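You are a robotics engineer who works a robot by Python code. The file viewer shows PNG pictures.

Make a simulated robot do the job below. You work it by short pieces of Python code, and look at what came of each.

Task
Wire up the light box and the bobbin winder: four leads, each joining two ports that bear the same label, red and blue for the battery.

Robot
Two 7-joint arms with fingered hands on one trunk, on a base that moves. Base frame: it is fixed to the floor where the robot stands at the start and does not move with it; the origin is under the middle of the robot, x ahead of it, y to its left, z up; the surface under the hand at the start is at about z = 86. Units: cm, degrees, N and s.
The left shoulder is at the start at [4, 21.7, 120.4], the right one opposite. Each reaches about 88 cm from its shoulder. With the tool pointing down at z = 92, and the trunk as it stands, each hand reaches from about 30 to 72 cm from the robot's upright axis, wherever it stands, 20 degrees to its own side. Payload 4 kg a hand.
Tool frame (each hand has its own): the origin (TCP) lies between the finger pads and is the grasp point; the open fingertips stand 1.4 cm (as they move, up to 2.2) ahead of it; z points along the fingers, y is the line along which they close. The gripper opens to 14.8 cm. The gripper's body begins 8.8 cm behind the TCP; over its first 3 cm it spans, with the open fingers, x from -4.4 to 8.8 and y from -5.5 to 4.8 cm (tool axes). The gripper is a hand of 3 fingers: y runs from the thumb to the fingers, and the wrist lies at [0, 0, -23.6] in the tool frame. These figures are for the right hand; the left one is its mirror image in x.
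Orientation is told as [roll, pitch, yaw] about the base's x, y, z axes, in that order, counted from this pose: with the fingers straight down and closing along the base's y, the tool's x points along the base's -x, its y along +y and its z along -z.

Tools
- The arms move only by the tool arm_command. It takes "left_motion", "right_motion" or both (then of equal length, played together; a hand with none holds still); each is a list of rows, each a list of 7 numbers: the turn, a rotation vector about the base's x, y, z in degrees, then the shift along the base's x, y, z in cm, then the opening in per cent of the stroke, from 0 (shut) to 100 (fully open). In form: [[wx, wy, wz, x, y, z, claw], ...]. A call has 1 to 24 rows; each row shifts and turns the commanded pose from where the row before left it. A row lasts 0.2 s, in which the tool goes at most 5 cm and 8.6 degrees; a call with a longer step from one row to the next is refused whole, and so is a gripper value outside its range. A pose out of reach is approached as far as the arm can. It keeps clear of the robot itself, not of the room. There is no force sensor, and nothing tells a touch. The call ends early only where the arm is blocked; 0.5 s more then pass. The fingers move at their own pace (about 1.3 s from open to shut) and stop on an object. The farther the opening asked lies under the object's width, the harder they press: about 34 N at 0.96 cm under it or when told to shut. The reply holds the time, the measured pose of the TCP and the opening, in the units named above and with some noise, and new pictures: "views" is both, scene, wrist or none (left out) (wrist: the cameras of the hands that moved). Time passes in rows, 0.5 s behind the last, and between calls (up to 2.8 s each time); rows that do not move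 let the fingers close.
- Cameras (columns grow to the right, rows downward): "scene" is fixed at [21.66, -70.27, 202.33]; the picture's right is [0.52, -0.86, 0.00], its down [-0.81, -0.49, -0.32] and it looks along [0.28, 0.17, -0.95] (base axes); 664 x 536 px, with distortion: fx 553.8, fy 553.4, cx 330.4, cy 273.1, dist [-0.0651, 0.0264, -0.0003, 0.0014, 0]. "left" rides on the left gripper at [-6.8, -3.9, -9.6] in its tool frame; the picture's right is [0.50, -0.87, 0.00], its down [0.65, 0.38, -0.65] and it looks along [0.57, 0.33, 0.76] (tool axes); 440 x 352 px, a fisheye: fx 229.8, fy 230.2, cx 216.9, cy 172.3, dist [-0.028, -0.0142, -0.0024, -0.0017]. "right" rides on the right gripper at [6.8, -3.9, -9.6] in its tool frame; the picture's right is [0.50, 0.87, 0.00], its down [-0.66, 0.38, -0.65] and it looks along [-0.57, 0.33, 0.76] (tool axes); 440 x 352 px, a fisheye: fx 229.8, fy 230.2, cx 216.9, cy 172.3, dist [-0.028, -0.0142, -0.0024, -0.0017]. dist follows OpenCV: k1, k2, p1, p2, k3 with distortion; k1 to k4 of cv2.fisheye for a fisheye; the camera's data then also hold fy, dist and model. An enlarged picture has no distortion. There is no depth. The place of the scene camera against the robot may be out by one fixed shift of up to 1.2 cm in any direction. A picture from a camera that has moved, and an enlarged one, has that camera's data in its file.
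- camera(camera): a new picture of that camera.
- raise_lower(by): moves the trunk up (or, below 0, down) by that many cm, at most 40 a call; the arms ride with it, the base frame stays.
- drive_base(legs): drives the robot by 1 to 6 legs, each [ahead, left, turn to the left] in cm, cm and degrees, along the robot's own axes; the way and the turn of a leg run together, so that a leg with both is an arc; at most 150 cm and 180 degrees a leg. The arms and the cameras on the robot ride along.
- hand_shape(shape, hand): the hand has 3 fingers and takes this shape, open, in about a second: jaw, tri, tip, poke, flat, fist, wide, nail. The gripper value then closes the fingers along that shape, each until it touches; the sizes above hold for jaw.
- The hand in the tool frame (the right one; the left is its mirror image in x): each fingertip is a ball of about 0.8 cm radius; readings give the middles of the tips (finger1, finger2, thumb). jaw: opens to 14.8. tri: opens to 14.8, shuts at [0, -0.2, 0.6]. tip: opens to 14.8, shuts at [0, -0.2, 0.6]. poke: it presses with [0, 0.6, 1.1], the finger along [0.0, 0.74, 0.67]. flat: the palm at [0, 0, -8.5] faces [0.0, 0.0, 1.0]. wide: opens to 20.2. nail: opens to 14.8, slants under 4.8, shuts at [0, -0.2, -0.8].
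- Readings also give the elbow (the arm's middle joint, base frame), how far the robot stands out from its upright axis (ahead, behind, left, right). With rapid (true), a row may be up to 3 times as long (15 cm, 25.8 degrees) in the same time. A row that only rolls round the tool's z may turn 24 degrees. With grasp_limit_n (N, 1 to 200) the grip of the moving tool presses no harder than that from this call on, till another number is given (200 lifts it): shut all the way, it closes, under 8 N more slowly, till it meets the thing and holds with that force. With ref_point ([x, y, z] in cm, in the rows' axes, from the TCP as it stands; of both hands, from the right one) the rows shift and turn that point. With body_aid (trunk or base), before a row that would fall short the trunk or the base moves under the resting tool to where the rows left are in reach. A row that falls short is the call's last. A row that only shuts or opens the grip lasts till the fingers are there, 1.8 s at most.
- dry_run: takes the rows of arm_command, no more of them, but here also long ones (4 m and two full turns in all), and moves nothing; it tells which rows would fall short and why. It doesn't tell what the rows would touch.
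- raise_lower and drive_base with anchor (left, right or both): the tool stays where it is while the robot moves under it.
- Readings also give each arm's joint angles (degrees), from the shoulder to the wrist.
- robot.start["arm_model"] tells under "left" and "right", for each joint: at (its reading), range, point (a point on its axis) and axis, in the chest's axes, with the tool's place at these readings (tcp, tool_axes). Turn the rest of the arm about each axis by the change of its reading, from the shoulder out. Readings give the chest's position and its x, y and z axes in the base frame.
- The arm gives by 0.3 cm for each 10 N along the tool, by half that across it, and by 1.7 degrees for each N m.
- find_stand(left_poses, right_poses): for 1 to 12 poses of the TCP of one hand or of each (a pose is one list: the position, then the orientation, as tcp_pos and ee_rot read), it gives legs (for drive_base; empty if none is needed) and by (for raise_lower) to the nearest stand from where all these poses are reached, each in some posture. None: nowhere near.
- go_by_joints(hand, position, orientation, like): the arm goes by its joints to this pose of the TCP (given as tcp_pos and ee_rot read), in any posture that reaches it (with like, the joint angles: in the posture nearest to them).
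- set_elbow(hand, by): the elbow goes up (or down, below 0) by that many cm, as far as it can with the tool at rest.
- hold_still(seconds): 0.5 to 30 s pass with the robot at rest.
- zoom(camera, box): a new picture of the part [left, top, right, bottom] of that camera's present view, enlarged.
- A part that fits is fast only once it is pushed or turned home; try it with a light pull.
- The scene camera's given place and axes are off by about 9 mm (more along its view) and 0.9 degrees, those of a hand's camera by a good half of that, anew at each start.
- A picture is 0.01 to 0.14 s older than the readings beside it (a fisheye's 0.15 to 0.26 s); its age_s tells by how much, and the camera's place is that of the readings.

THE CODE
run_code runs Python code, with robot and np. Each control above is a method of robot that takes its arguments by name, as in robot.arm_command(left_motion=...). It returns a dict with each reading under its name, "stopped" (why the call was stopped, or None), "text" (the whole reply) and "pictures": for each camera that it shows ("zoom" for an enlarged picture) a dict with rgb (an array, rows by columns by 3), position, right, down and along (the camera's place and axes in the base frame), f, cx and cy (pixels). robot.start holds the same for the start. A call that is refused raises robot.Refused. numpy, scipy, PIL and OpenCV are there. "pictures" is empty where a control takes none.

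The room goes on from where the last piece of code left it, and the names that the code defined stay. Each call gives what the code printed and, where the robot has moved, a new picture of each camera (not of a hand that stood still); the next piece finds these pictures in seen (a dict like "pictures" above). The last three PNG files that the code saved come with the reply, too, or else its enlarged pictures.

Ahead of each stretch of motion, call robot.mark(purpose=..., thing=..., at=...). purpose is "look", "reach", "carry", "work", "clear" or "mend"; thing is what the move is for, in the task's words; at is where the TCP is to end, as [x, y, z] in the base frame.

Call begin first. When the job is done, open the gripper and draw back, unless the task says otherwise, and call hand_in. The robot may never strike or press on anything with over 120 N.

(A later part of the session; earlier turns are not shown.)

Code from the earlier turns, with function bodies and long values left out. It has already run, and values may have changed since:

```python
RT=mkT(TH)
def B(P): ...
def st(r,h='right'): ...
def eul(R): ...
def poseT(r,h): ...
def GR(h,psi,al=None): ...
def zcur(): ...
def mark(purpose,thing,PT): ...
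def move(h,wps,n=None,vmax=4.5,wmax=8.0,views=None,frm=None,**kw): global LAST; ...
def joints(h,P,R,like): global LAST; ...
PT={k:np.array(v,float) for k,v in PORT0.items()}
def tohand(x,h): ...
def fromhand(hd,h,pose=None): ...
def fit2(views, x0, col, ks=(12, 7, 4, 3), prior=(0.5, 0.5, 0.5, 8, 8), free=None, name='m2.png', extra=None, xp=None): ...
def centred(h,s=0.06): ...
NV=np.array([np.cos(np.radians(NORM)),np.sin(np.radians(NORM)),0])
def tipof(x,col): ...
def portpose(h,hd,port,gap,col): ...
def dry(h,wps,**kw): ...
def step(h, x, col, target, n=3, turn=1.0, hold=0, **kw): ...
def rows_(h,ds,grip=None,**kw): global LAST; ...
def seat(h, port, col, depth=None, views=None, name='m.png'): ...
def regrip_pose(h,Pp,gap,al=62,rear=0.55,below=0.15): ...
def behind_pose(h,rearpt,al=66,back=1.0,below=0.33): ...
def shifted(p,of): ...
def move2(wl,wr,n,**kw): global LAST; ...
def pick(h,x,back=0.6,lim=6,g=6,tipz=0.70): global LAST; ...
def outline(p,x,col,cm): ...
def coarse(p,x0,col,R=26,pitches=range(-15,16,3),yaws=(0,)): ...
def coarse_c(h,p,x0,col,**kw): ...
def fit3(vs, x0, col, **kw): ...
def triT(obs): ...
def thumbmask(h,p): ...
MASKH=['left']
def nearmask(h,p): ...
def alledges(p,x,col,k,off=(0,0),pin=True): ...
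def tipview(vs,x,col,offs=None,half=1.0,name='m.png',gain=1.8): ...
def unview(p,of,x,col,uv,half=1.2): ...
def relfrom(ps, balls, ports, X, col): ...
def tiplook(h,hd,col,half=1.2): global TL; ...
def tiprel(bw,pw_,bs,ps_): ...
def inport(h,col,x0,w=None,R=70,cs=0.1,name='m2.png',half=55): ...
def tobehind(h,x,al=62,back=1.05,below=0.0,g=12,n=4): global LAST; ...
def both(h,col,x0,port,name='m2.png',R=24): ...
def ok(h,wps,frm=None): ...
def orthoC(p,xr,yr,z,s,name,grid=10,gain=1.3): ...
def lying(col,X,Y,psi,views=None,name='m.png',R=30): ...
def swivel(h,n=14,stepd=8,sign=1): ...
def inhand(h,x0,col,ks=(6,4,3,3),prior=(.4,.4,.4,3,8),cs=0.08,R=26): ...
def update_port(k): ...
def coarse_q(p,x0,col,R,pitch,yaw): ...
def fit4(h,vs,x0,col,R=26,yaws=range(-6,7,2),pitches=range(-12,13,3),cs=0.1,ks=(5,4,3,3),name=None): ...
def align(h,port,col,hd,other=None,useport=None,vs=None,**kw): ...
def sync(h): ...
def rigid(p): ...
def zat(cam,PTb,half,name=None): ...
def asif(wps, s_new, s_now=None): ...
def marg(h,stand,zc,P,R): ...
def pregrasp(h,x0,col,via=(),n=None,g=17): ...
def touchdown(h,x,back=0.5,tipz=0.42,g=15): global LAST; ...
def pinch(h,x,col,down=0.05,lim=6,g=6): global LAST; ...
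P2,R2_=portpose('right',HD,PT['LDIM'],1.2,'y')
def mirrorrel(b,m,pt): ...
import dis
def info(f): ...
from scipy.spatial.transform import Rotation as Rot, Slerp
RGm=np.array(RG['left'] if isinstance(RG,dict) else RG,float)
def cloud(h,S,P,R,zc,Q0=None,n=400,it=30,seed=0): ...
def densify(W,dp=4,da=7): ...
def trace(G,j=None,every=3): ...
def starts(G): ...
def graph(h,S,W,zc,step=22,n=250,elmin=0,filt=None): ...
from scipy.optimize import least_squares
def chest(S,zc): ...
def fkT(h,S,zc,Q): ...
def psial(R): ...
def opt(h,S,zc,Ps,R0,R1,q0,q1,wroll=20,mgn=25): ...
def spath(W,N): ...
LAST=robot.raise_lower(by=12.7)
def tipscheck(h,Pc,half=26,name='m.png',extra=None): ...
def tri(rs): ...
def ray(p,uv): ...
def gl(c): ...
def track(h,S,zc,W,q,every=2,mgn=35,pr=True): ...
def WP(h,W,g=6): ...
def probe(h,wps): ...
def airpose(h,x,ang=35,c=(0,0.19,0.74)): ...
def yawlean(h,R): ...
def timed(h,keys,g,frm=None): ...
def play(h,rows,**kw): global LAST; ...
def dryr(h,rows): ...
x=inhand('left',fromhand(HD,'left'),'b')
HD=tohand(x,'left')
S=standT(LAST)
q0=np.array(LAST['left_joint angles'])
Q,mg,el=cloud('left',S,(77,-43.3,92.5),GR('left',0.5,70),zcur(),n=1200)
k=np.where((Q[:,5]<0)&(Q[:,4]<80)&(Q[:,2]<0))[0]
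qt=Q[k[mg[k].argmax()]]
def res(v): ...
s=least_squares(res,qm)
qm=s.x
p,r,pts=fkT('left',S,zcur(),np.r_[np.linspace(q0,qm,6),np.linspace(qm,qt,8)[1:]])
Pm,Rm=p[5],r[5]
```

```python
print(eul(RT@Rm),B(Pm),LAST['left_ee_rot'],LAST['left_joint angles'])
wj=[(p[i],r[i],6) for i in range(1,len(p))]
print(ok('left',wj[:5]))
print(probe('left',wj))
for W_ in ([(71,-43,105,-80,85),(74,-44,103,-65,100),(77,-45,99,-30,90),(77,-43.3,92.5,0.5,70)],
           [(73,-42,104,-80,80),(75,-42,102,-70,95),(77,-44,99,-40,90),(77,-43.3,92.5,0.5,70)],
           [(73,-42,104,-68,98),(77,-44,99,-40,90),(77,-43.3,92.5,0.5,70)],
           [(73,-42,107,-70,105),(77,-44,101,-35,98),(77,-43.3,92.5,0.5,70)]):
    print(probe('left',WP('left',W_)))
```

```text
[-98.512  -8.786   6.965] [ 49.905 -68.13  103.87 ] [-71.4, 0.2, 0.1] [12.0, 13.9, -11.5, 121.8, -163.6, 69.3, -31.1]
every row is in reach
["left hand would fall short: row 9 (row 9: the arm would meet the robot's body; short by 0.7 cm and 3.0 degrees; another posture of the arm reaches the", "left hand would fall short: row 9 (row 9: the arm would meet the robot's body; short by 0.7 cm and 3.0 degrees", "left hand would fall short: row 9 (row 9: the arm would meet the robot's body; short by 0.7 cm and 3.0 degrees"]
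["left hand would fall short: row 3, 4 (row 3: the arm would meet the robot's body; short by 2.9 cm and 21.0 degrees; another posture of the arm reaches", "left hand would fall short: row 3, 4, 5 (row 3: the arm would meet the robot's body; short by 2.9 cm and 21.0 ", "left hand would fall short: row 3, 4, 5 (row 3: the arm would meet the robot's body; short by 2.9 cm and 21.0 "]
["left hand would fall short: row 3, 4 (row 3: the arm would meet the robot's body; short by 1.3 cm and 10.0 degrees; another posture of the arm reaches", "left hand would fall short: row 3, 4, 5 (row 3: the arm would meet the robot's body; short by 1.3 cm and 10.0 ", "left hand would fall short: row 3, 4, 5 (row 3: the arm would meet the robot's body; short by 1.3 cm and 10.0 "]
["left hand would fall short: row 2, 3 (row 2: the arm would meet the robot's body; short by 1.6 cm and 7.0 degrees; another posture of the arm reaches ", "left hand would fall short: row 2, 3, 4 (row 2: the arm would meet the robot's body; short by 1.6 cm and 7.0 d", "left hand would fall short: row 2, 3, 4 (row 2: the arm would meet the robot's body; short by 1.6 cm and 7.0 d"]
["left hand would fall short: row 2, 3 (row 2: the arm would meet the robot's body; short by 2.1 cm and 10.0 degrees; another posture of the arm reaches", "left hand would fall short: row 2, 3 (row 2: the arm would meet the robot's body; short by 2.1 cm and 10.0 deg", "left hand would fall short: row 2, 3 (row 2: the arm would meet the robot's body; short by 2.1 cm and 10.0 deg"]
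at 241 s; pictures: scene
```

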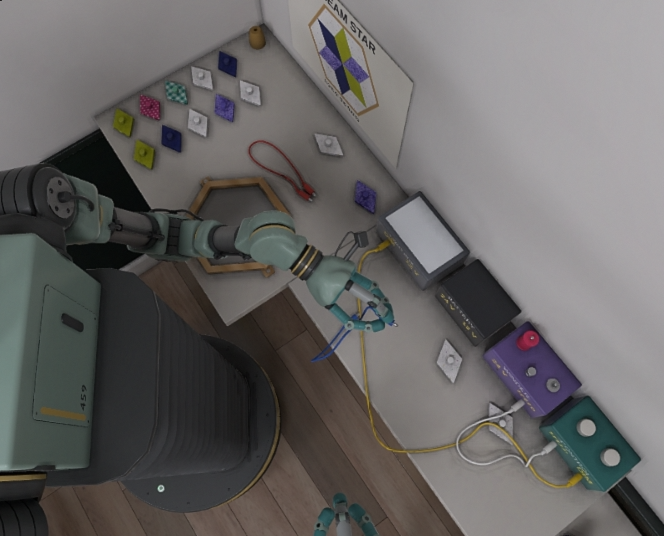

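```python
for Pt,ps,al in (((72,-42,104),-76,74),((73,-42,103),-78,78),((74,-43,102),-72,72)):
    Q,mg,el=cloud('left',S,Pt,GR('left',ps,al),zcur(),n=1500)
    o=np.argsort(el[:,2]); print(Pt,ps,al,ok('left',[(np.array(Pt,float),GR('left',ps,al),6)])[:60])
    last=-99
    for j in o:
        if Q[j,5]>0 and el[j,2]-last>3.5 and el[j,1]>-6 and Q[j,0]>0: print('  ',np.round(Q[j]).astype(int).tolist(),int(mg[j]),np.round(el[j]).astype(int).tolist()); last=el[j,2]
```

```text
(72, -42, 104) -76 74 every row is in reach
   [16, 9, -2, 103, -142, 71, -61] 21 [45, -6, 99]
   [20, 27, -22, 103, -132, 47, -38] 32 [51, 2, 103]
   [26, 36, -37, 103, -130, 34, -23] 33 [55, 5, 107]
   [34, 42, -51, 103, -136, 23, -4] 28 [58, 7, 111]
   [43, 46, -66, 103, -153, 15, 24] 11 [60, 7, 114]
   [55, 49, -84, 103, 164, 13, 75] 0 [63, 7, 118]
   [66, 48, -100, 103, 133, 19, 110] 30 [65, 5, 122]
   [77, 46, -116, 103, 119, 27, 126] 31 [66, 3, 126]
   [87, 41, -132, 103, 110, 38, 137] 14 [67, 0, 130]
   [95, 34, -147, 103, 106, 50, 143] 0 [68, -4, 133]
(73, -42, 103) -78 78 every row is in reach
   [17, 9, 0, 97, -132, 68, -70] 31 [45, -6, 99]
   [20, 27, -22, 97, -116, 42, -52] 46 [51, 2, 103]
   [27, 36, -39, 97, -109, 26, -40] 46 [55, 5, 107]
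   [35, 42, -53, 97, -106, 13, -29] 46 [58, 6, 110]
   [44, 46, -69, 97, -134, 3, 10] 30 [60, 7, 114]
   [55, 48, -85, 97, 104, 9, 136] 35 [63, 6, 118]
   [67, 47, -104, 97, 97, 21, 145] 27 [65, 5, 122]
   [78, 43, -123, 97, 95, 34, 147] 24 [66, 2, 126]
   [88, 37, -140, 97, 95, 48, 149] 6 [67, -2, 130]
(74, -43, 102) -72 72 every row is in reach
   [18, 11, -6, 99, -144, 63, -54] 19 [46, -6, 100]
   [23, 27, -27, 99, -137, 43, -30] 26 [52, 1, 103]
   [30, 35, -42, 99, -139, 31, -12] 25 [56, 4, 107]
   [38, 41, -57, 99, -150, 22, 13] 14 [59, 5, 111]
   [56, 45, -85, 99, 164, 17, 74] 0 [63, 5, 118]
   [66, 45, -100, 99, 139, 21, 104] 24 [65, 3, 121]
   [76, 43, -117, 99, 125, 29, 122] 30 [66, 1, 125]
   [87, 37, -134, 99, 116, 41, 135] 12 [67, -2, 129]
at 241 s; pictures: scene
```

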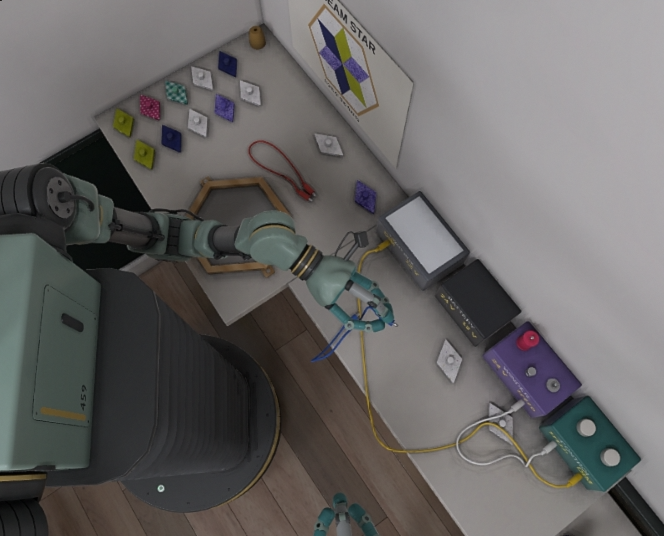

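```python
move('left',[(np.array([73,-42,103.]),GR('left',-78.5,78.5),6)],n=4)
LAST=robot.set_elbow(hand='left',by=24); st(LAST,'left'); print(LAST['text'][:300])
for W_ in ([(74,-43,100,-45,76),(77,-43.3,92.5,0.5,70),(81,-43.3,89.5,0.5,71)],):
    print(probe('left',WP('left',W_)))
```

```text
t 243.7 stopped None left tcp [50.03, -67.96, 103.18] T [ 73.053 -42.247 103.18 ] rot [-78.8, -0.3, -11.4] w 1.65
   tips [[-1.03, 0.63, 0.36], [1.08, 0.67, 0.33], [0.01, -1.18, 0.43]] q [17.4, 19.1, -12.4, 98.4, -123.1, 51.8, -58.5] elbow [ 48.382  -0.688 100.89 ]
   err [ 0.053 -0.247  0.18 ] [-0.232 -0.355  0.699]
t 246.0 stopped None left tcp [50.13, -67.99, 103.23] T [ 73.157 -42.234 103.23 ] rot [-78.7, -0.2, -11.9] w 1.64
   tips [[-1.03, 0.63, 0.36], [1.08, 0.67, 0.33], [-0.05, -1.3, 0.32]] q [41.7, 45.1, -65.3, 97.9, -128.0, 4.4, 1.7] elbow [ 60.136   7.077 113.05 ]
time_s: 246.0
left_tcp_pos: [50.13, -67.99, 103.23]
left_ee_rot: [-78.7, -0.2, -11.9]
left_grip_width: 1.64
left_shape: jaw
left_fingertips: [[-1.03, 0.63, 0.36], [1.08, 0.67, 0.33], [-0.05, -1.3, 0.32]]
left_joint angles: [41.7, 45.1, -65.3, 97.9, -128.0, 4.4, 1.7]
left_elbow: [57.94, -17.59, 113.0
["left hand would fall short: row 1, 2, 3 (row 1: the arm would meet the robot's body; short by 1.0 cm and 9.0 degrees; another posture of the arm reach", "left hand would fall short: row 1, 2, 3, 4 (row 1: the arm would meet the robot's body; short by 1.0 cm and 9.", "left hand would fall short: row 1, 2, 3, 4 (row 1: the arm would meet the robot's body; short by 1.0 cm and 9."]
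at 246 s; pictures: scene, left
```

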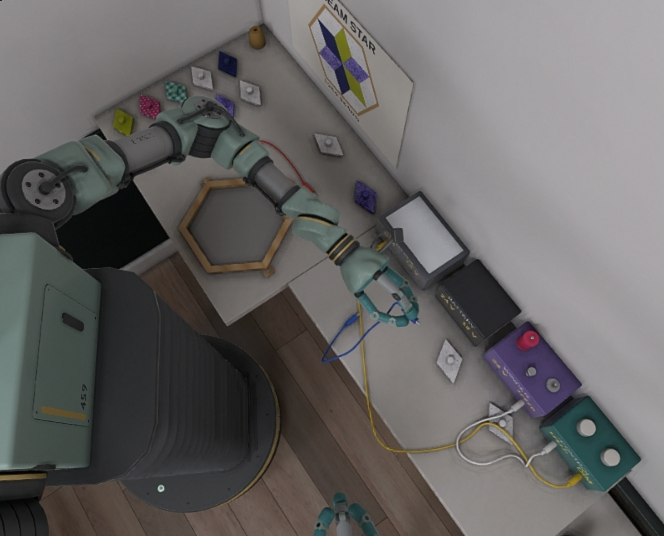

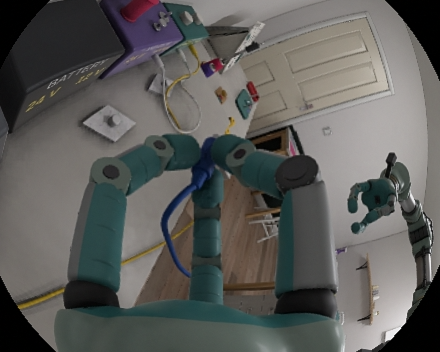

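```python
q0=np.array(LAST['left_joint angles'])
for Pt in ((77,-43.3,92.5),(76,-43.3,94)):
    Q,mg,el=cloud('left',S,Pt,GR('left',0.5,70),zcur(),n=1200)
    k=np.where((Q[:,5]<0)&(Q[:,4]<80)&(Q[:,2]<0))[0]; j=k[mg[k].argmax()]; qt=Q[j]; print(Pt,np.round(qt),mg[j])
    p,r,pts=fkT('left',S,zcur(),np.linspace(q0,qt,11))
    for i in range(11): print(np.round(p[i]).astype(int).tolist(),np.round(psial(r[i])).astype(int).tolist(),'elbow',np.round(pts[i,3]).astype(int).tolist(),'wrist',np.round(pts[i,5]).astype(int).tolist(),'to b2',round(np.linalg.norm(p[i]-3*r[i][:,2]-np.array([64.5,-34.8,86.5]))))
for W_ in ([(74,-43,103,-72,90),(75,-43,100,-45,88),(77,-43.3,92.5,0.5,70),(81,-43.3,89.5,0.5,71)],[(74,-43,104,-82,92),(75,-43,101,-55,95),(76,-43,97,-25,85),(77,-43.3,92.5,0.5,70),(81,-43.3,89.5,0.5,71)]):
    print(probe('left',WP('left',W_)))
```

```text
(77, -43.3, 92.5) [  51.    7.  -90.   70.   23. -113.  -34.] 30.25102081423838
[73, -42, 104] [-78, 79, -1] elbow [60, 7, 113] wrist [68, -20, 108] to b2 20
[72, -45, 106] [-79, 88, 6] elbow [60, 4, 112] wrist [67, -22, 107] to b2 22
[72, -47, 108] [-75, 96, 13] elbow [60, 2, 112] wrist [66, -25, 106] to b2 24
[74, -49, 109] [-68, 102, 19] elbow [60, -1, 111] wrist [65, -27, 104] to b2 26
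[76, -49, 109] [-58, 104, 25] elbow [60, -3, 110] wrist [64, -30, 103] to b2 27
[78, -49, 107] [-48, 102, 30] elbow [59, -5, 110] wrist [63, -32, 103] to b2 26
[80, -49, 105] [-37, 97, 32] elbow [59, -8, 110] wrist [61, -35, 102] to b2 25
[81, -48, 101] [-27, 90, 29] elbow [58, -10, 110] wrist [60, -37, 101] to b2 23
[80, -46, 98] [-18, 83, 23] elbow [58, -13, 110] wrist [58, -39, 101] to b2 21
[79, -45, 95] [-9, 76, 13] elbow [57, -15, 110] wrist [57, -41, 101] to b2 18
[77, -43, 92] [0, 70, 0] elbow [56, -17, 110] wrist [55, -43, 101] to b2 15
(76, -43.3, 94) [  52.    8.  -90.   74.   27. -118.  -33.] 30.984897490833514
[73, -42, 104] [-78, 79, -1] elbow [60, 7, 113] wrist [68, -20, 108] to b2 20
[71, -45, 107] [-79, 89, 7] elbow [60, 4, 112] wrist [67, -22, 107] to b2 22
[72, -47, 109] [-76, 98, 13] elbow [60, 2, 112] wrist [66, -25, 106] to b2 25
[73, -48, 110] [-68, 103, 20] elbow [60, 0, 111] wrist [65, -27, 105] to b2 27
[76, -49, 110] [-58, 105, 26] elbow [60, -3, 111] wrist [64, -30, 104] to b2 28
[78, -49, 109] [-47, 103, 31] elbow [60, -5, 110] wrist [62, -32, 103] to b2 27
[80, -48, 106] [-36, 98, 34] elbow [59, -8, 110] wrist [61, -35, 103] to b2 26
[80, -47, 103] [-26, 91, 31] elbow [59, -10, 110] wrist [59, -37, 103] to b2 24
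[80, -46, 99] [-17, 83, 24] elbow [58, -12, 110] wrist [57, -39, 102] to b2 21
[78, -45, 96] [-8, 76, 14] elbow [57, -15, 110] wrist [56, -41, 102] to b2 18
[76, -43, 94] [0, 70, 0] elbow [57, -17, 111] wrist [54, -43, 102] to b2 15
['every row is in reach', 'every row is in reach', 'every row is in reach']
['every row is in reach', 'every row is in reach', 'every row is in reach']
at 246 s; pictures: scene
```

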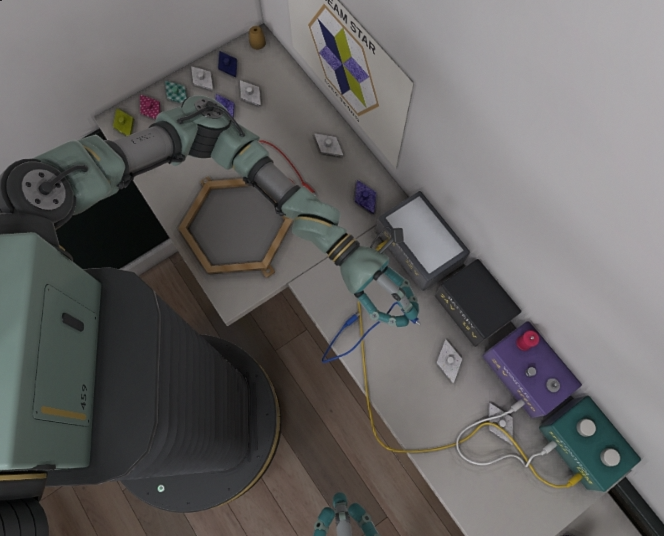

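```python
try:
    joints('left',np.array([76.5,-43.3,93.]),GR('left',0.5,70),[51,7,-90,72,24,-115,-34])
except robot.Refused as e: print('refused',e)
x=inhand('left',fromhand(HD,'left'),'b')
HD=tohand(x,'left')
update_port('B24'); print(PT['B24'])
P2,R2_=portpose('left',HD,PT['B24'],1.2,'b'); print(P2,yawlean('left',R2_))
```

```text
refused it found no way there; nothing moved
coarse 121 [ 73.338 -43.181 103.114 -78.29    7.533] 4 -2
plug [ 73.329 -43.187 103.06  -79.047   5.75 ] sd [0.041 0.087 0.06  0.67  0.871] offs [-0. -0.] [[28, 18, 4]]
tips-plug (fwd,left,up) [[-0.75, 1.05, -0.51], [-0.76, -1.06, -0.56], [-0.4, 0.07, 1.38]]
inhand (array([ 0.026, -0.023,  0.983]), array([ 0.013, -0.293,  0.956]))
B24 moved [-0.004 -0.004  0.   ] 0.61
[ 84.329 -43.333  89.103]
[ 79.936 -43.361  89.369] (np.float64(1.27354995346127), np.float64(72.94539108540513))
at 246 s; pictures: scene, m.png
```

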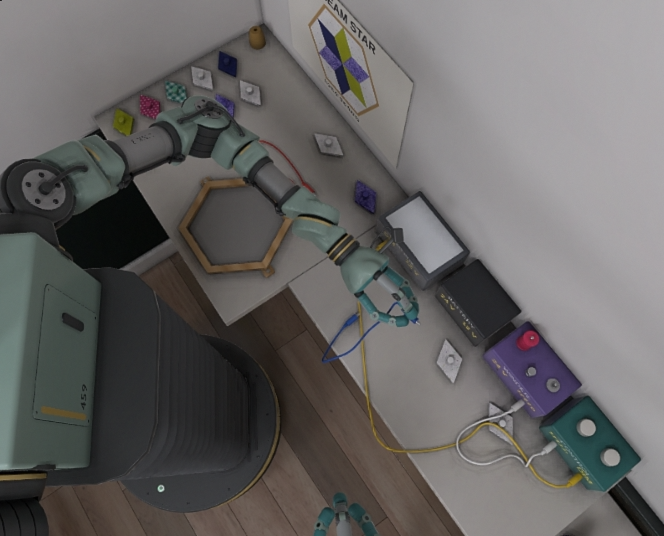

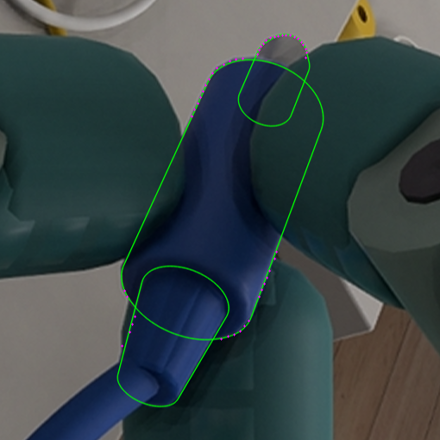

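```python
ps2,al2=yawlean('left',R2_)
keys=[(4,74,-43,103,-73,91),(10,75,-43,100.5,-47,90),(18,76.5,-43.3,93,-3,77),(24,*(P2-NV*0.3),ps2,al2)]
r3_=timed('left',keys,6); t_=dryr('left',r3_); print(t_)
if t_.startswith('every'):
    play('left',r3_)
    x,Pp,rel,vs=align('left','B24','b',HD,R=36)
```

```text
rows 24 max step 1.1 max turn 7.19
every row is in reach
t 251.8 stopped None left tcp [55.42, -71.83, 89.6] T [ 79.542 -43.635  89.6  ] rot [-73.0, -0.1, 67.8] w 1.76
   tips [[-1.03, 0.63, 0.36], [1.08, 0.67, 0.33], [-0.05, -1.3, 0.32]] q [29.3, -6.9, -37.6, 55.7, -39.8, -78.1, -67.9] elbow [ 44.767 -19.116 102.89 ]
joint [114.0, 62.0] [ 80.502 -43.626  89.43    2.676   0.052]
plug [ 80.522 -43.613  89.434   2.07   -0.983] sd [0.081 0.061 0.07  0.996 1.11 ] offs [-0.    -0.    -0.032  0.001] [[31, 10, 9], [5, 38, 0]]
  view left port [ 84.329 -43.254  89.143] score 0.64 used
  view scene port [ 84.329 -43.331  89.096] score 0.50 used
port [ 84.63  -43.397  88.963] tip [ 82.767 -43.532  89.396] port-tip (ahead,left,up) [ 1.864  0.118 -0.433] yaw err 1.5 pitch -1.0
inhand (array([ 0.003, -0.128,  0.986]), array([-0.012, -0.276,  0.961])) tips-plug [[-0.81, 1.04, -0.54], [-0.87, -1.07, -0.57], [-0.29, 0.05, 1.32]]
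at 252 s; pictures: scene, left, m.png, m2.png
```

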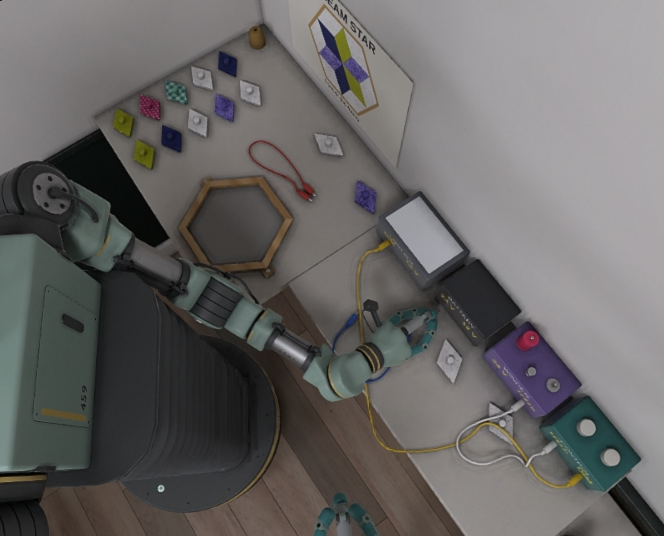

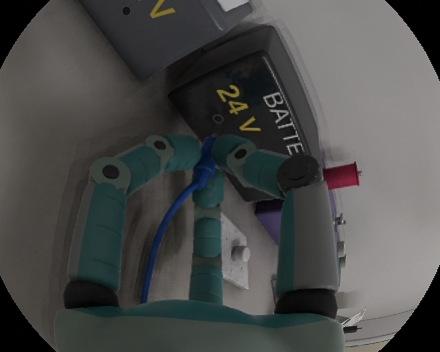

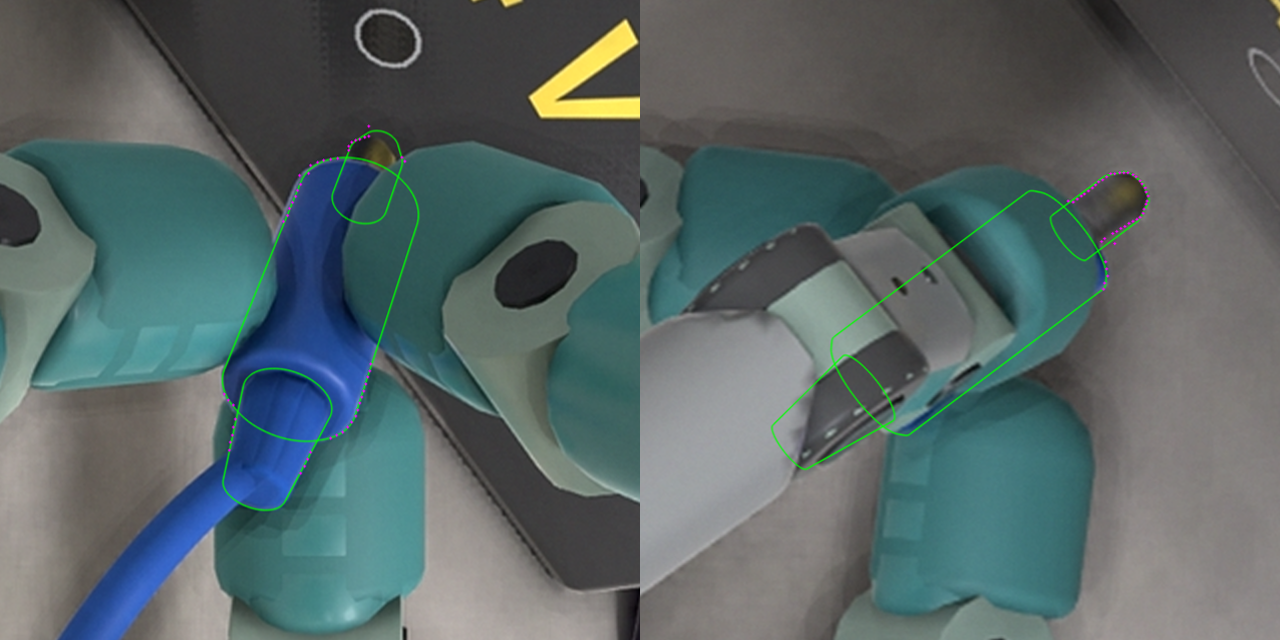

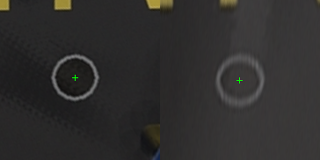

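```python
HD=tohand(x,'left')
P0,R0=poseT(LAST,'left')[:2]; print(ok('left',[(P0+np.array([4.2,0.1,-0.45]),R0,6)]))
mark('work','blue lead: plug into the battery 24 V port',P0+np.array([2.8,0.1,-0.4]))
step('left',x,'b',Pp-NV*0.4)
x=tiplook('left',HD,'b')
```

```text
every row is in reach
t 252.9 stopped None left tcp [56.8, -72.19, 89.07] T [ 80.951 -43.412  89.07 ] rot [-73.9, 0.0, 66.3] w 1.76
   tips [[-1.03, 0.63, 0.36], [1.08, 0.67, 0.33], [-0.05, -1.3, 0.32]] q [30.5, -5.5, -38.9, 53.0, -40.8, -74.8, -66.3] elbow [ 46.202 -18.828 103.04 ]
   asked [ 1.458  0.217 -0.489] went [ 1.409  0.223 -0.53 ] turn [-0.09  -0.901 -1.501]
px/cm 250.95989843734657 scale 2.8708133971291865
px/cm 251.02932723431755 scale 4.316546762589928
at 253 s; pictures: scene, left, m.png
```

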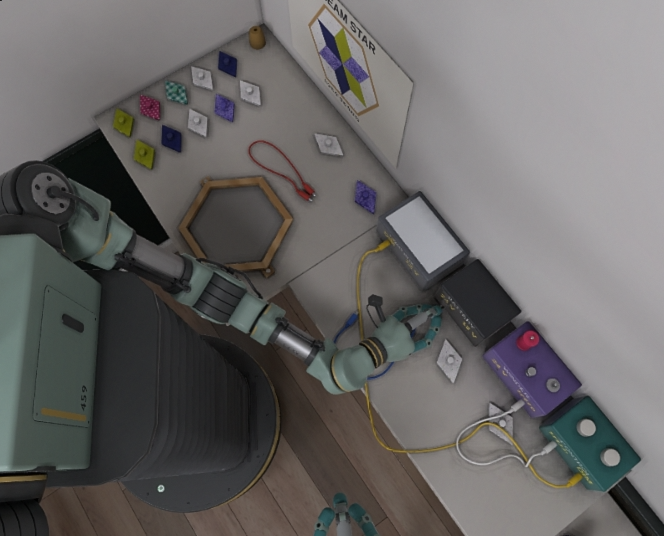

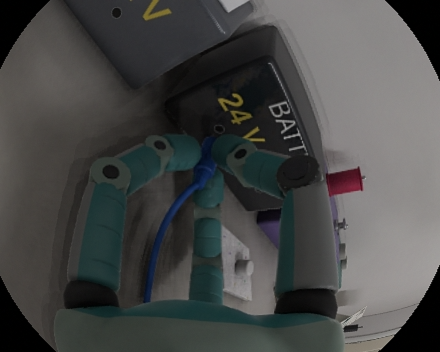

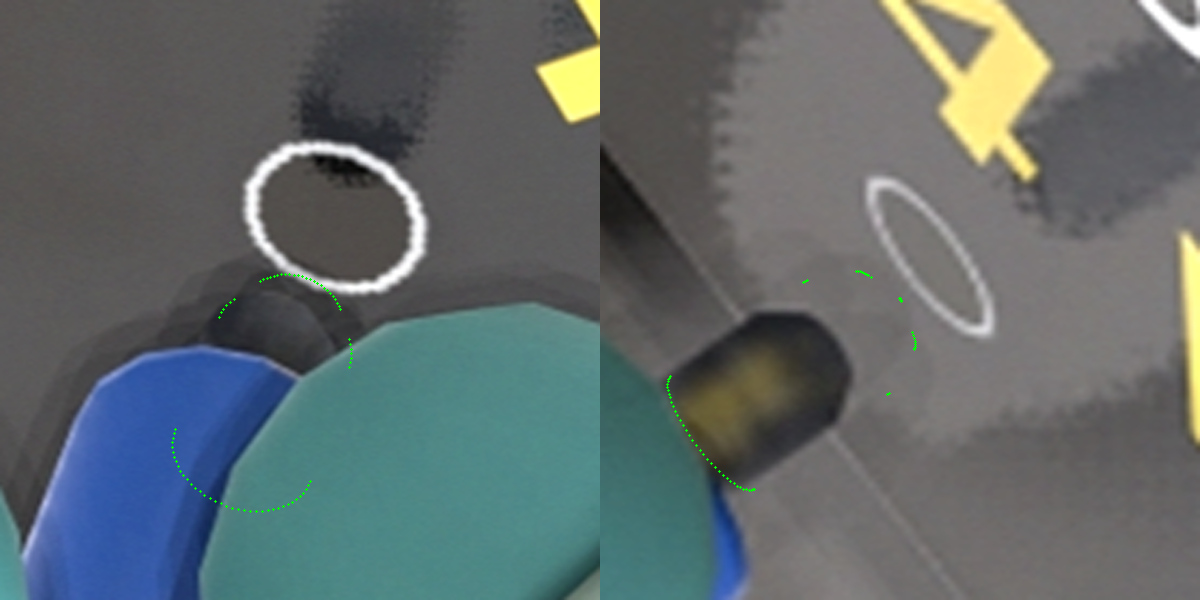

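```python
print(tiprel((266,360),(336,218),(185,378),(330,257)))
dis.dis(tiprel)
```

```text
port-tip [0.466 0.052 0.159] resid [-0.     0.012  0.001 -0.013]
[0.466 0.052 0.159]
  8           RESUME                   0

  9           LOAD_GLOBAL              0 (TL)
              UNPACK_SEQUENCE          4
              STORE_FAST_STORE_FAST   69 (w, s)
              STORE_FAST_STORE_FAST  103 (x, col)
              LOAD_GLOBAL              2 (np)
              LOAD_ATTR                5 (zeros + NULL|self)
              LOAD_CONST               1 (2)
              CALL                     1
              STORE_FAST               8 (z)

 10           LOAD_GLOBAL              7 (relfrom + NULL)
              LOAD_FAST_LOAD_FAST     69 (w, s)
              BUILD_LIST               2
              LOAD_GLOBAL              9 (unview + NULL)
              LOAD_FAST_LOAD_FAST     72 (w, z)
              LOAD_FAST_LOAD_FAST    103 (x, col)
              LOAD_FAST                0 (bw)
              CALL                     5
              LOAD_GLOBAL              9 (unview + NULL)
              LOAD_FAST_LOAD_FAST     88 (s, z)
              LOAD_FAST_LOAD_FAST    103 (x, col)
              LOAD_FAST                2 (bs)
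              CALL                     5
              BUILD_LIST               2
              LOAD_GLOBAL              9 (unview + NULL)
              LOAD_FAST_LOAD_FAST     72 (w, z)
              LOAD_FAST_LOAD_FAST    103 (x, col)
              LOAD_FAST                1 (pw_)
              CALL                     5
              LOAD_GLOBAL              9 (unview + NULL)
              LOAD_FAST_LOAD_FAST     88 (s, z)
              LOAD_FAST_LOAD_FAST    103 (x, col)
              LOAD_FAST                3 (ps_)
              CALL                     5
              BUILD_LIST               2
              LOAD_GLOBAL             11 (tipof + NULL)
              LOAD_FAST_LOAD_FAST    103 (x, col)
              CALL                     2
              LOAD_FAST                7 (col)
              CALL                     5
              RETURN_VALUE
at 253 s; pictures: none, as the robot has not moved
```

```python
rows_('left',[(0.05,0.05,0.16),(0.15,0,0),(0.3,0,0),(0.3,0,0),(0.3,0,0)])
seat('left','B24','b')
x=inhand('left',fromhand(HD,'left'),'b') if False else fromhand(HD,'left')
```

```text
t 254.5 stopped None left tcp [57.64, -72.34, 89.11] T [ 81.78  -43.214  89.11 ] rot [-73.8, 0.1, 66.1] w 1.77
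   tips [[-0.94, 0.6, 0.35], [1.08, 0.67, 0.33], [-0.05, -1.3, 0.32]] q [31.7, -5.2, -38.9, 51.2, -40.6, -73.5, -66.1] elbow [ 46.447 -18.764 103.76 ]
   asked [1.1  0.05 0.16] went [0.832 0.191 0.04 ] turn [-0.1  0.1 -0.2]
at 255 s; pictures: scene, left, m.png
```

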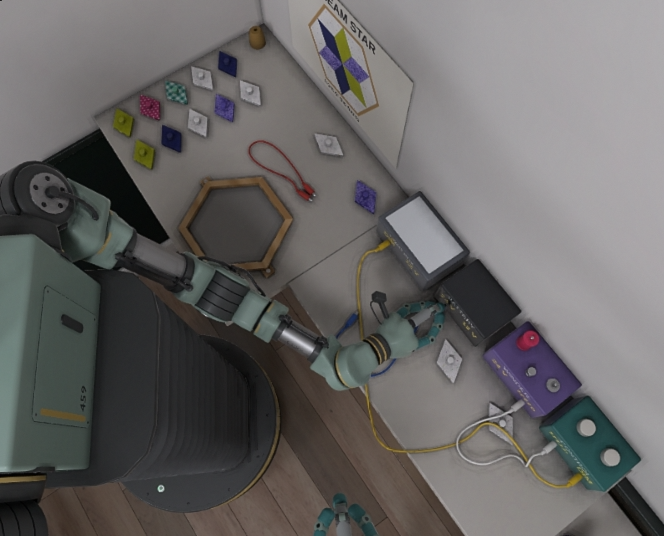

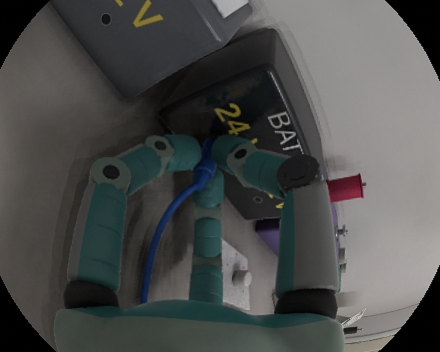

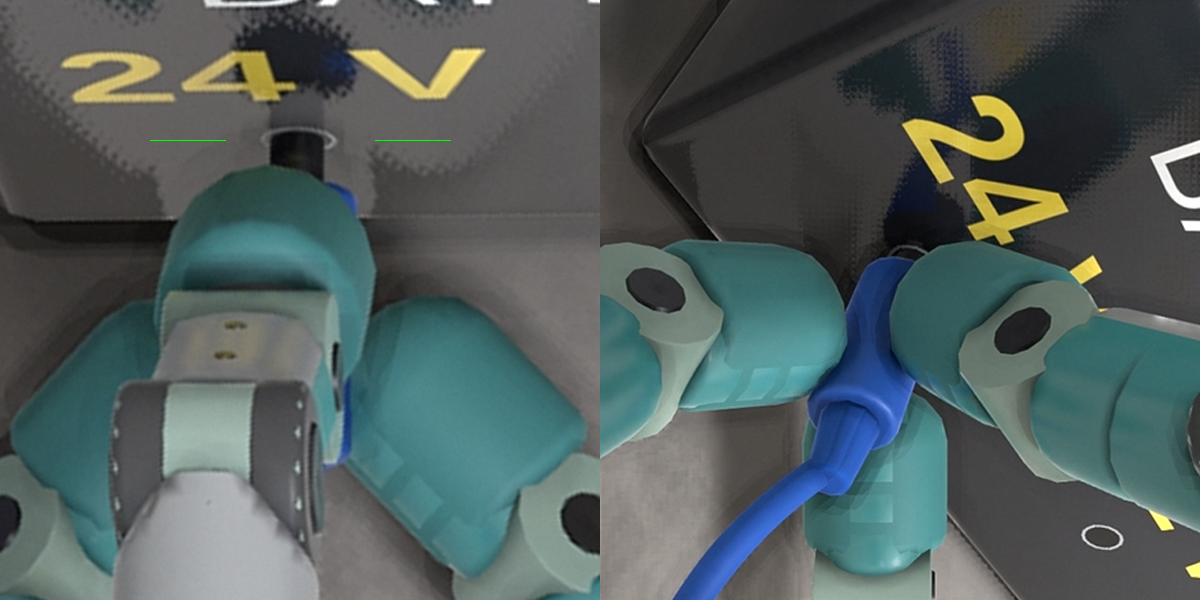

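```python
rows_('left',[(0.1,0,0,3),(0.15,0,0,2),(0.2,0,0,2),(0.2,0,0,2),(0.2,0,0,2),(0.15,0,0,2)],grasp_limit_n=14)
seat('left','B24','b')
```

```text
t 256.1 stopped None left tcp [58.26, -72.85, 89.2] T [ 82.553 -43.433  89.2  ] rot [-73.9, 0.0, 66.2] w 1.63
   tips [[-0.94, 0.6, 0.35], [1.03, 0.63, 0.3], [0.06, -1.15, 0.42]] q [33.2, -5.4, -39.0, 48.5, -40.8, -72.4, -65.4] elbow [ 47.244 -19.464 104.08 ]
   asked [1. 0. 0.] went [ 0.77  -0.227  0.09 ] turn [ 0.1 -0.1  0.1]
at 256 s; pictures: scene, left, m.png
```

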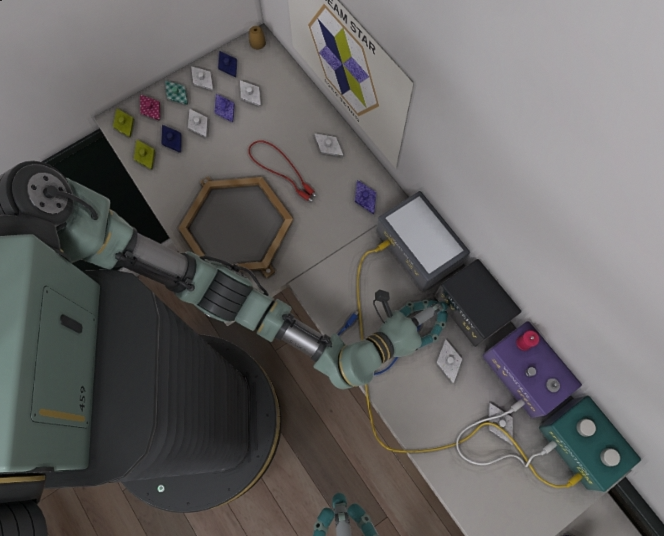

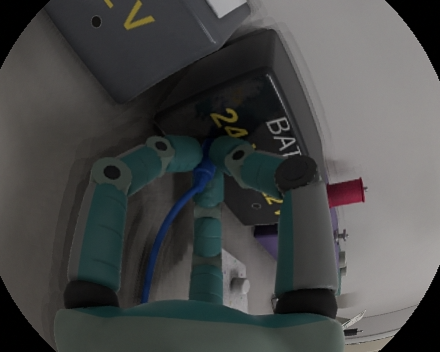

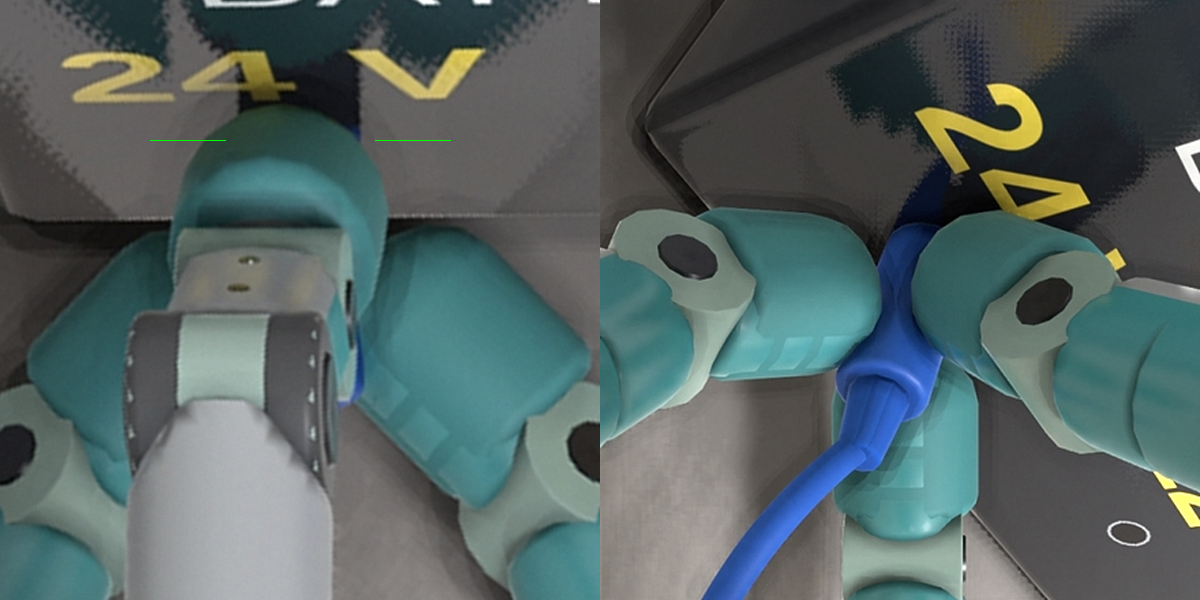

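```python
rows_('left',[(0.2,0,0,2),(0.2,0,0,2)])
seat('left','B24','b')
```

```text
t 256.8 stopped None left tcp [58.47, -72.77, 89.11] T [ 82.713 -43.275  89.11 ] rot [-73.9, -0.1, 66.2] w 1.65
   tips [[-0.94, 0.6, 0.35], [1.03, 0.63, 0.3], [0.06, -1.15, 0.42]] q [33.7, -5.5, -39.0, 47.4, -40.9, -72.0, -65.0] elbow [ 47.227 -19.45  104.16 ]
   asked [0.4 0.  0. ] went [ 0.162  0.156 -0.09 ] turn [ 0.1 -0.  -0. ]
at 257 s; pictures: scene, m.png
```

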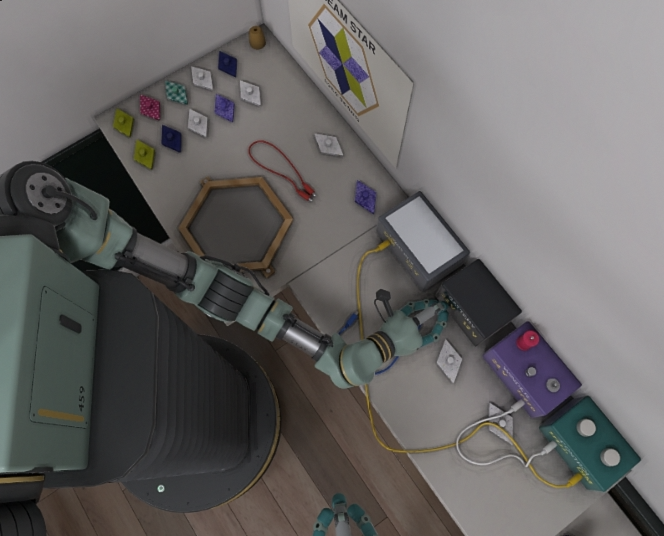

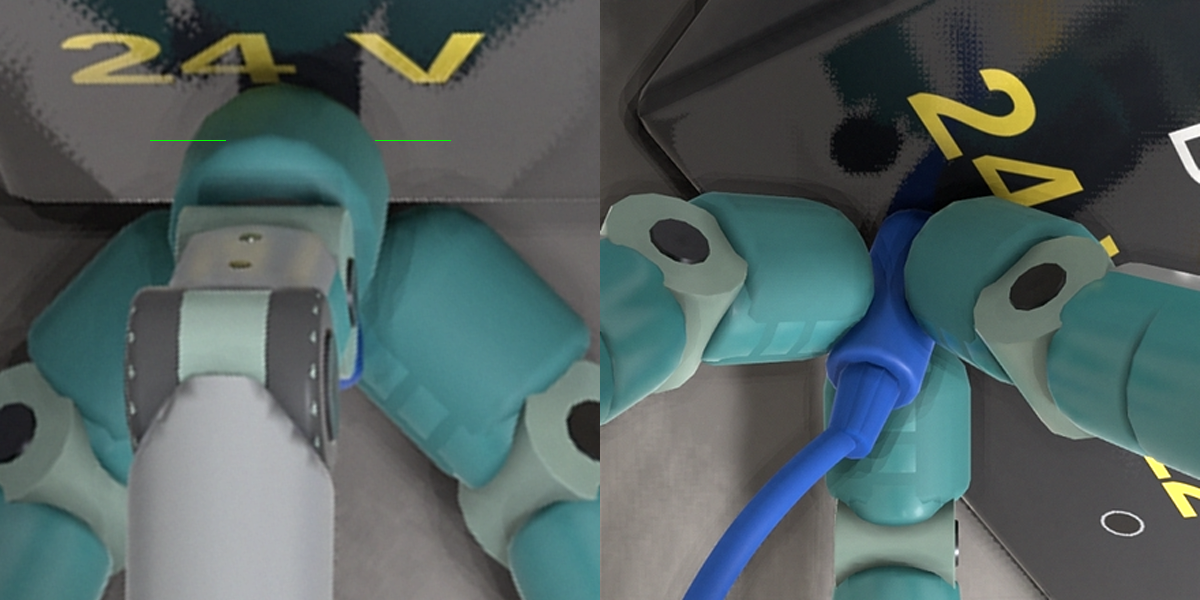

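```python
rows_('left',[(0.2,0,0,2),(0.2,0,0,2)])
seat('left','B24','b',name='m2.png')
mark('work','blue lead: light pull at the battery 24 V port',poseT(LAST,'left')[0]-NV*0.6)
rows_('left',[(-0.45,0,0,6),(-0.4,0,0,6),(-0.25,0,0,6),(-0.15,0,0,6)],grasp_limit_n=4)
seat('left','B24','b',name='m3.png')
rows_('left',[(0,0,0,17)])
seat('left','B24','b')
```

```text
t 257.8 stopped None left tcp [58.6, -72.99, 89.19] T [ 82.92  -43.425  89.19 ] rot [-73.9, 0.1, 66.2] w 1.76
   tips [[-1.05, 0.68, 0.36], [0.89, 0.72, 0.23], [0.07, -0.99, 0.27]] q [34.3, -5.7, -39.1, 46.4, -41.0, -71.6, -64.6] elbow [ 47.557 -19.731 104.37 ]
   asked [0.4 0.  0. ] went [ 0.206 -0.152  0.08 ] turn [-0.2    0.001  0.   ]
t 259.1 stopped None left tcp [58.4, -72.75, 89.27] T [ 82.641 -43.285  89.27 ] rot [-73.9, 0.1, 66.2] w 1.65
   tips [[-1.18, 0.73, 0.42], [1.12, 0.77, 0.39], [-0.04, -1.29, 0.47]] q [32.8, -5.2, -38.8, 49.7, -40.7, -72.7, -65.8] elbow [ 47.191 -19.094 103.89 ]
   asked [-1.25  0.    0.  ] went [-0.278  0.143  0.08 ] turn [0. 0. 0.]
t 260.4 stopped None left tcp [58.4, -72.65, 89.27] T [ 82.601 -43.193  89.27 ] rot [-73.9, 0.0, 66.2] w 2.42
   tips [[-1.75, 0.96, 0.6], [1.68, 0.97, 0.56], [-0.01, -2.04, 0.67]] q [32.7, -5.2, -38.8, 49.8, -40.7, -72.8, -65.9] elbow [ 47.138 -18.997 103.91 ]
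   asked [0 0 0] went [-0.039  0.092  0.   ] turn [ 0.1 -0.  -0. ]
at 260 s; pictures: scene, left, m2.png, m3.png, m.png
```

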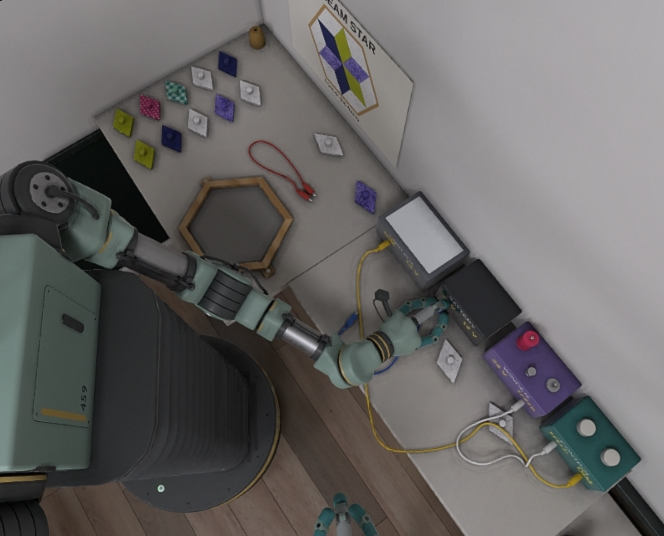

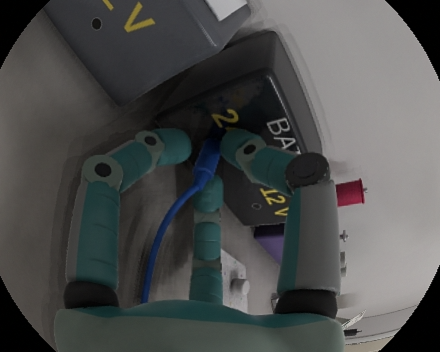

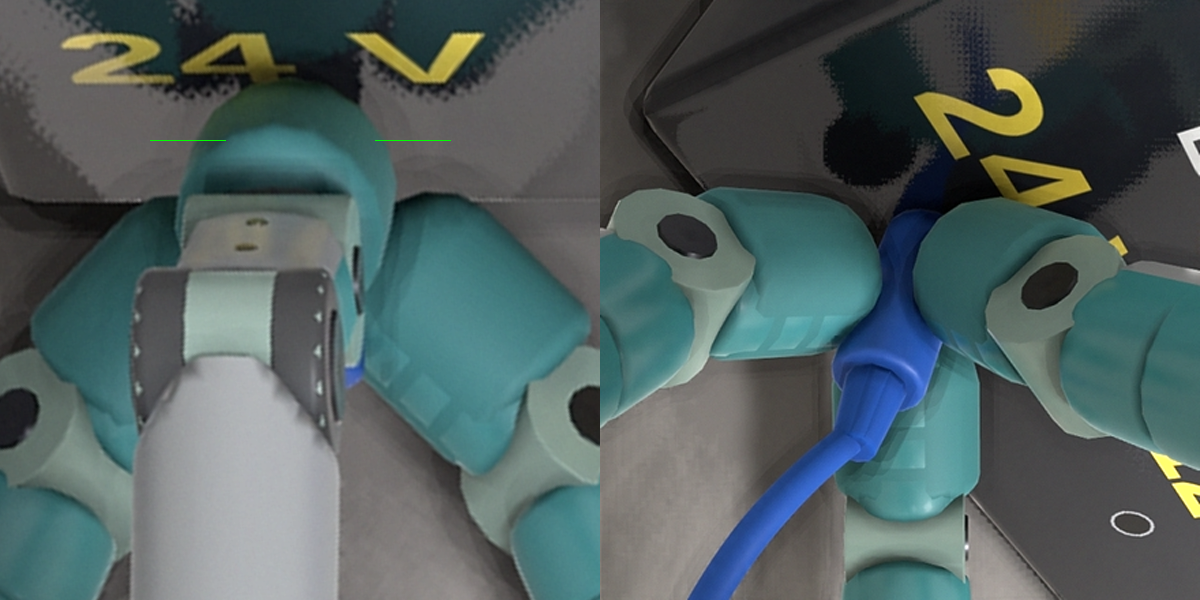

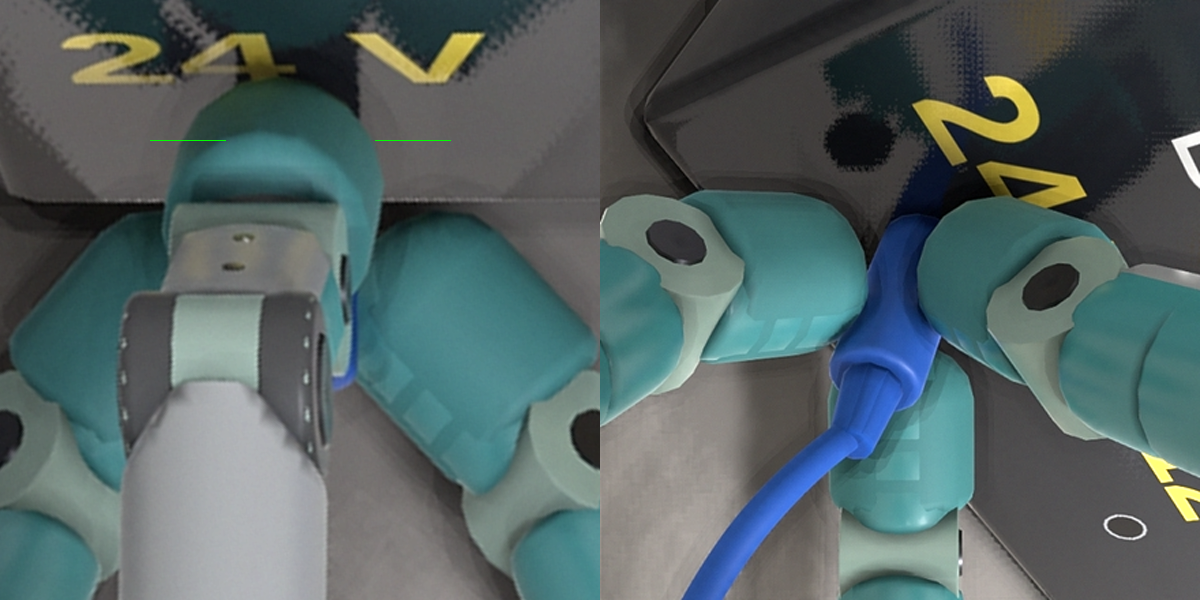

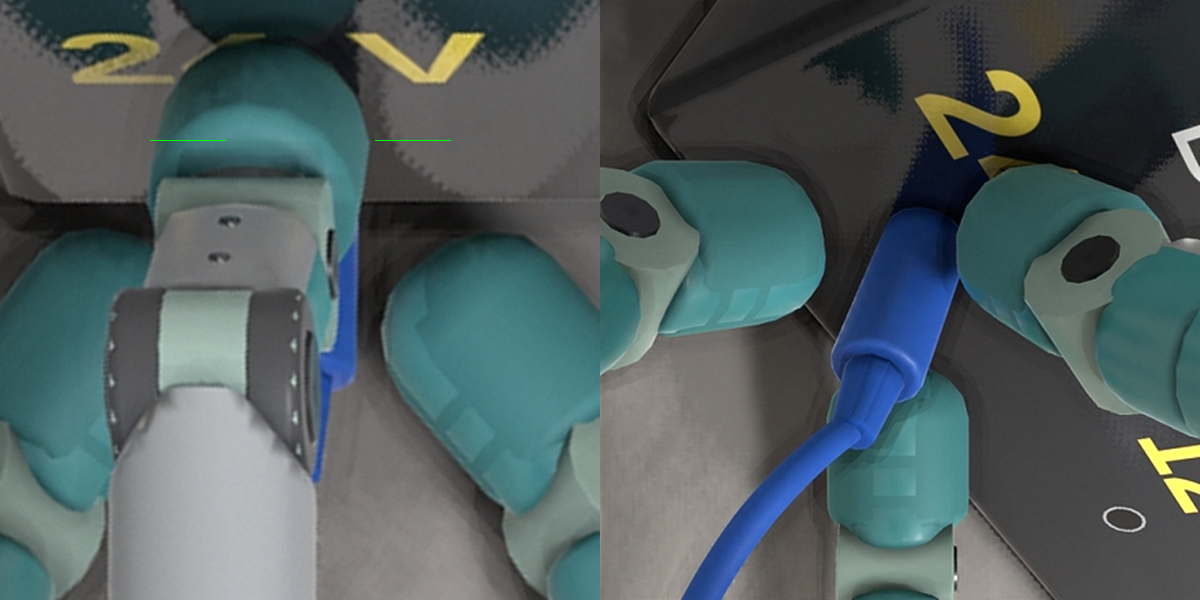

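```python
PT['B24']=PT['B24']+NV*0.17
MASKH[0]=None
xr1=lying('r',76.35,-3.5,-85,name='m.png'); xr2=lying('r',74.6,-4.3,-72,name='m2.png')
P0,R0=poseT(LAST,'left')[:2]
for W_ in ([(81.3,-43.3,92,0,73),(78,-42,98,-8,76),(76,-30,108,-50,78),(76,-3,114,-85,60)],[(81.3,-43.3,92,0,73),(78,-42,98,-8,76),(76,-36,104,-50,85),(76,-25,110,-80,75),(76,-3,114,-85,60)]):
    print(probe('left',WP('left',W_,17)))
z=zat('scene',np.array([74,2,86.3]),60); orthoC(z,(60,90),(-14,18),86.3,28,'o.png',grid=5)
```

```text
coarse 256 [ 76.272  -3.754  86.488 -82.      0.   ] 4 14
plug [ 76.244  -3.816  86.62  -81.93    0.072] sd [0.01  0.021 0.03  0.297 0.489] offs [0. 0.] [[87, 33, 14]]
coarse 245 [ 74.564  -4.494  86.526 -72.      0.   ] 4 10
plug [ 74.521  -4.516  86.62  -71.071   0.076] sd [0.01  0.02  0.03  0.302 0.49 ] offs [-0.  0.] [[83, 37, 16]]
['every row is in reach', 'left hand would fall short: row 5 (row 5: joint 3, 7 at its end (1 is at the shoulder); short by 0.2 cm and 8.', 'every row is in reach']
['every row is in reach', 'left hand would fall short: row 6 (row 6: joint 3, 7 at its end (1 is at the shoulder); short by 0.2 cm and 8.', 'every row is in reach']
at 260 s; pictures: scene, m.png, m2.png, o.png
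```

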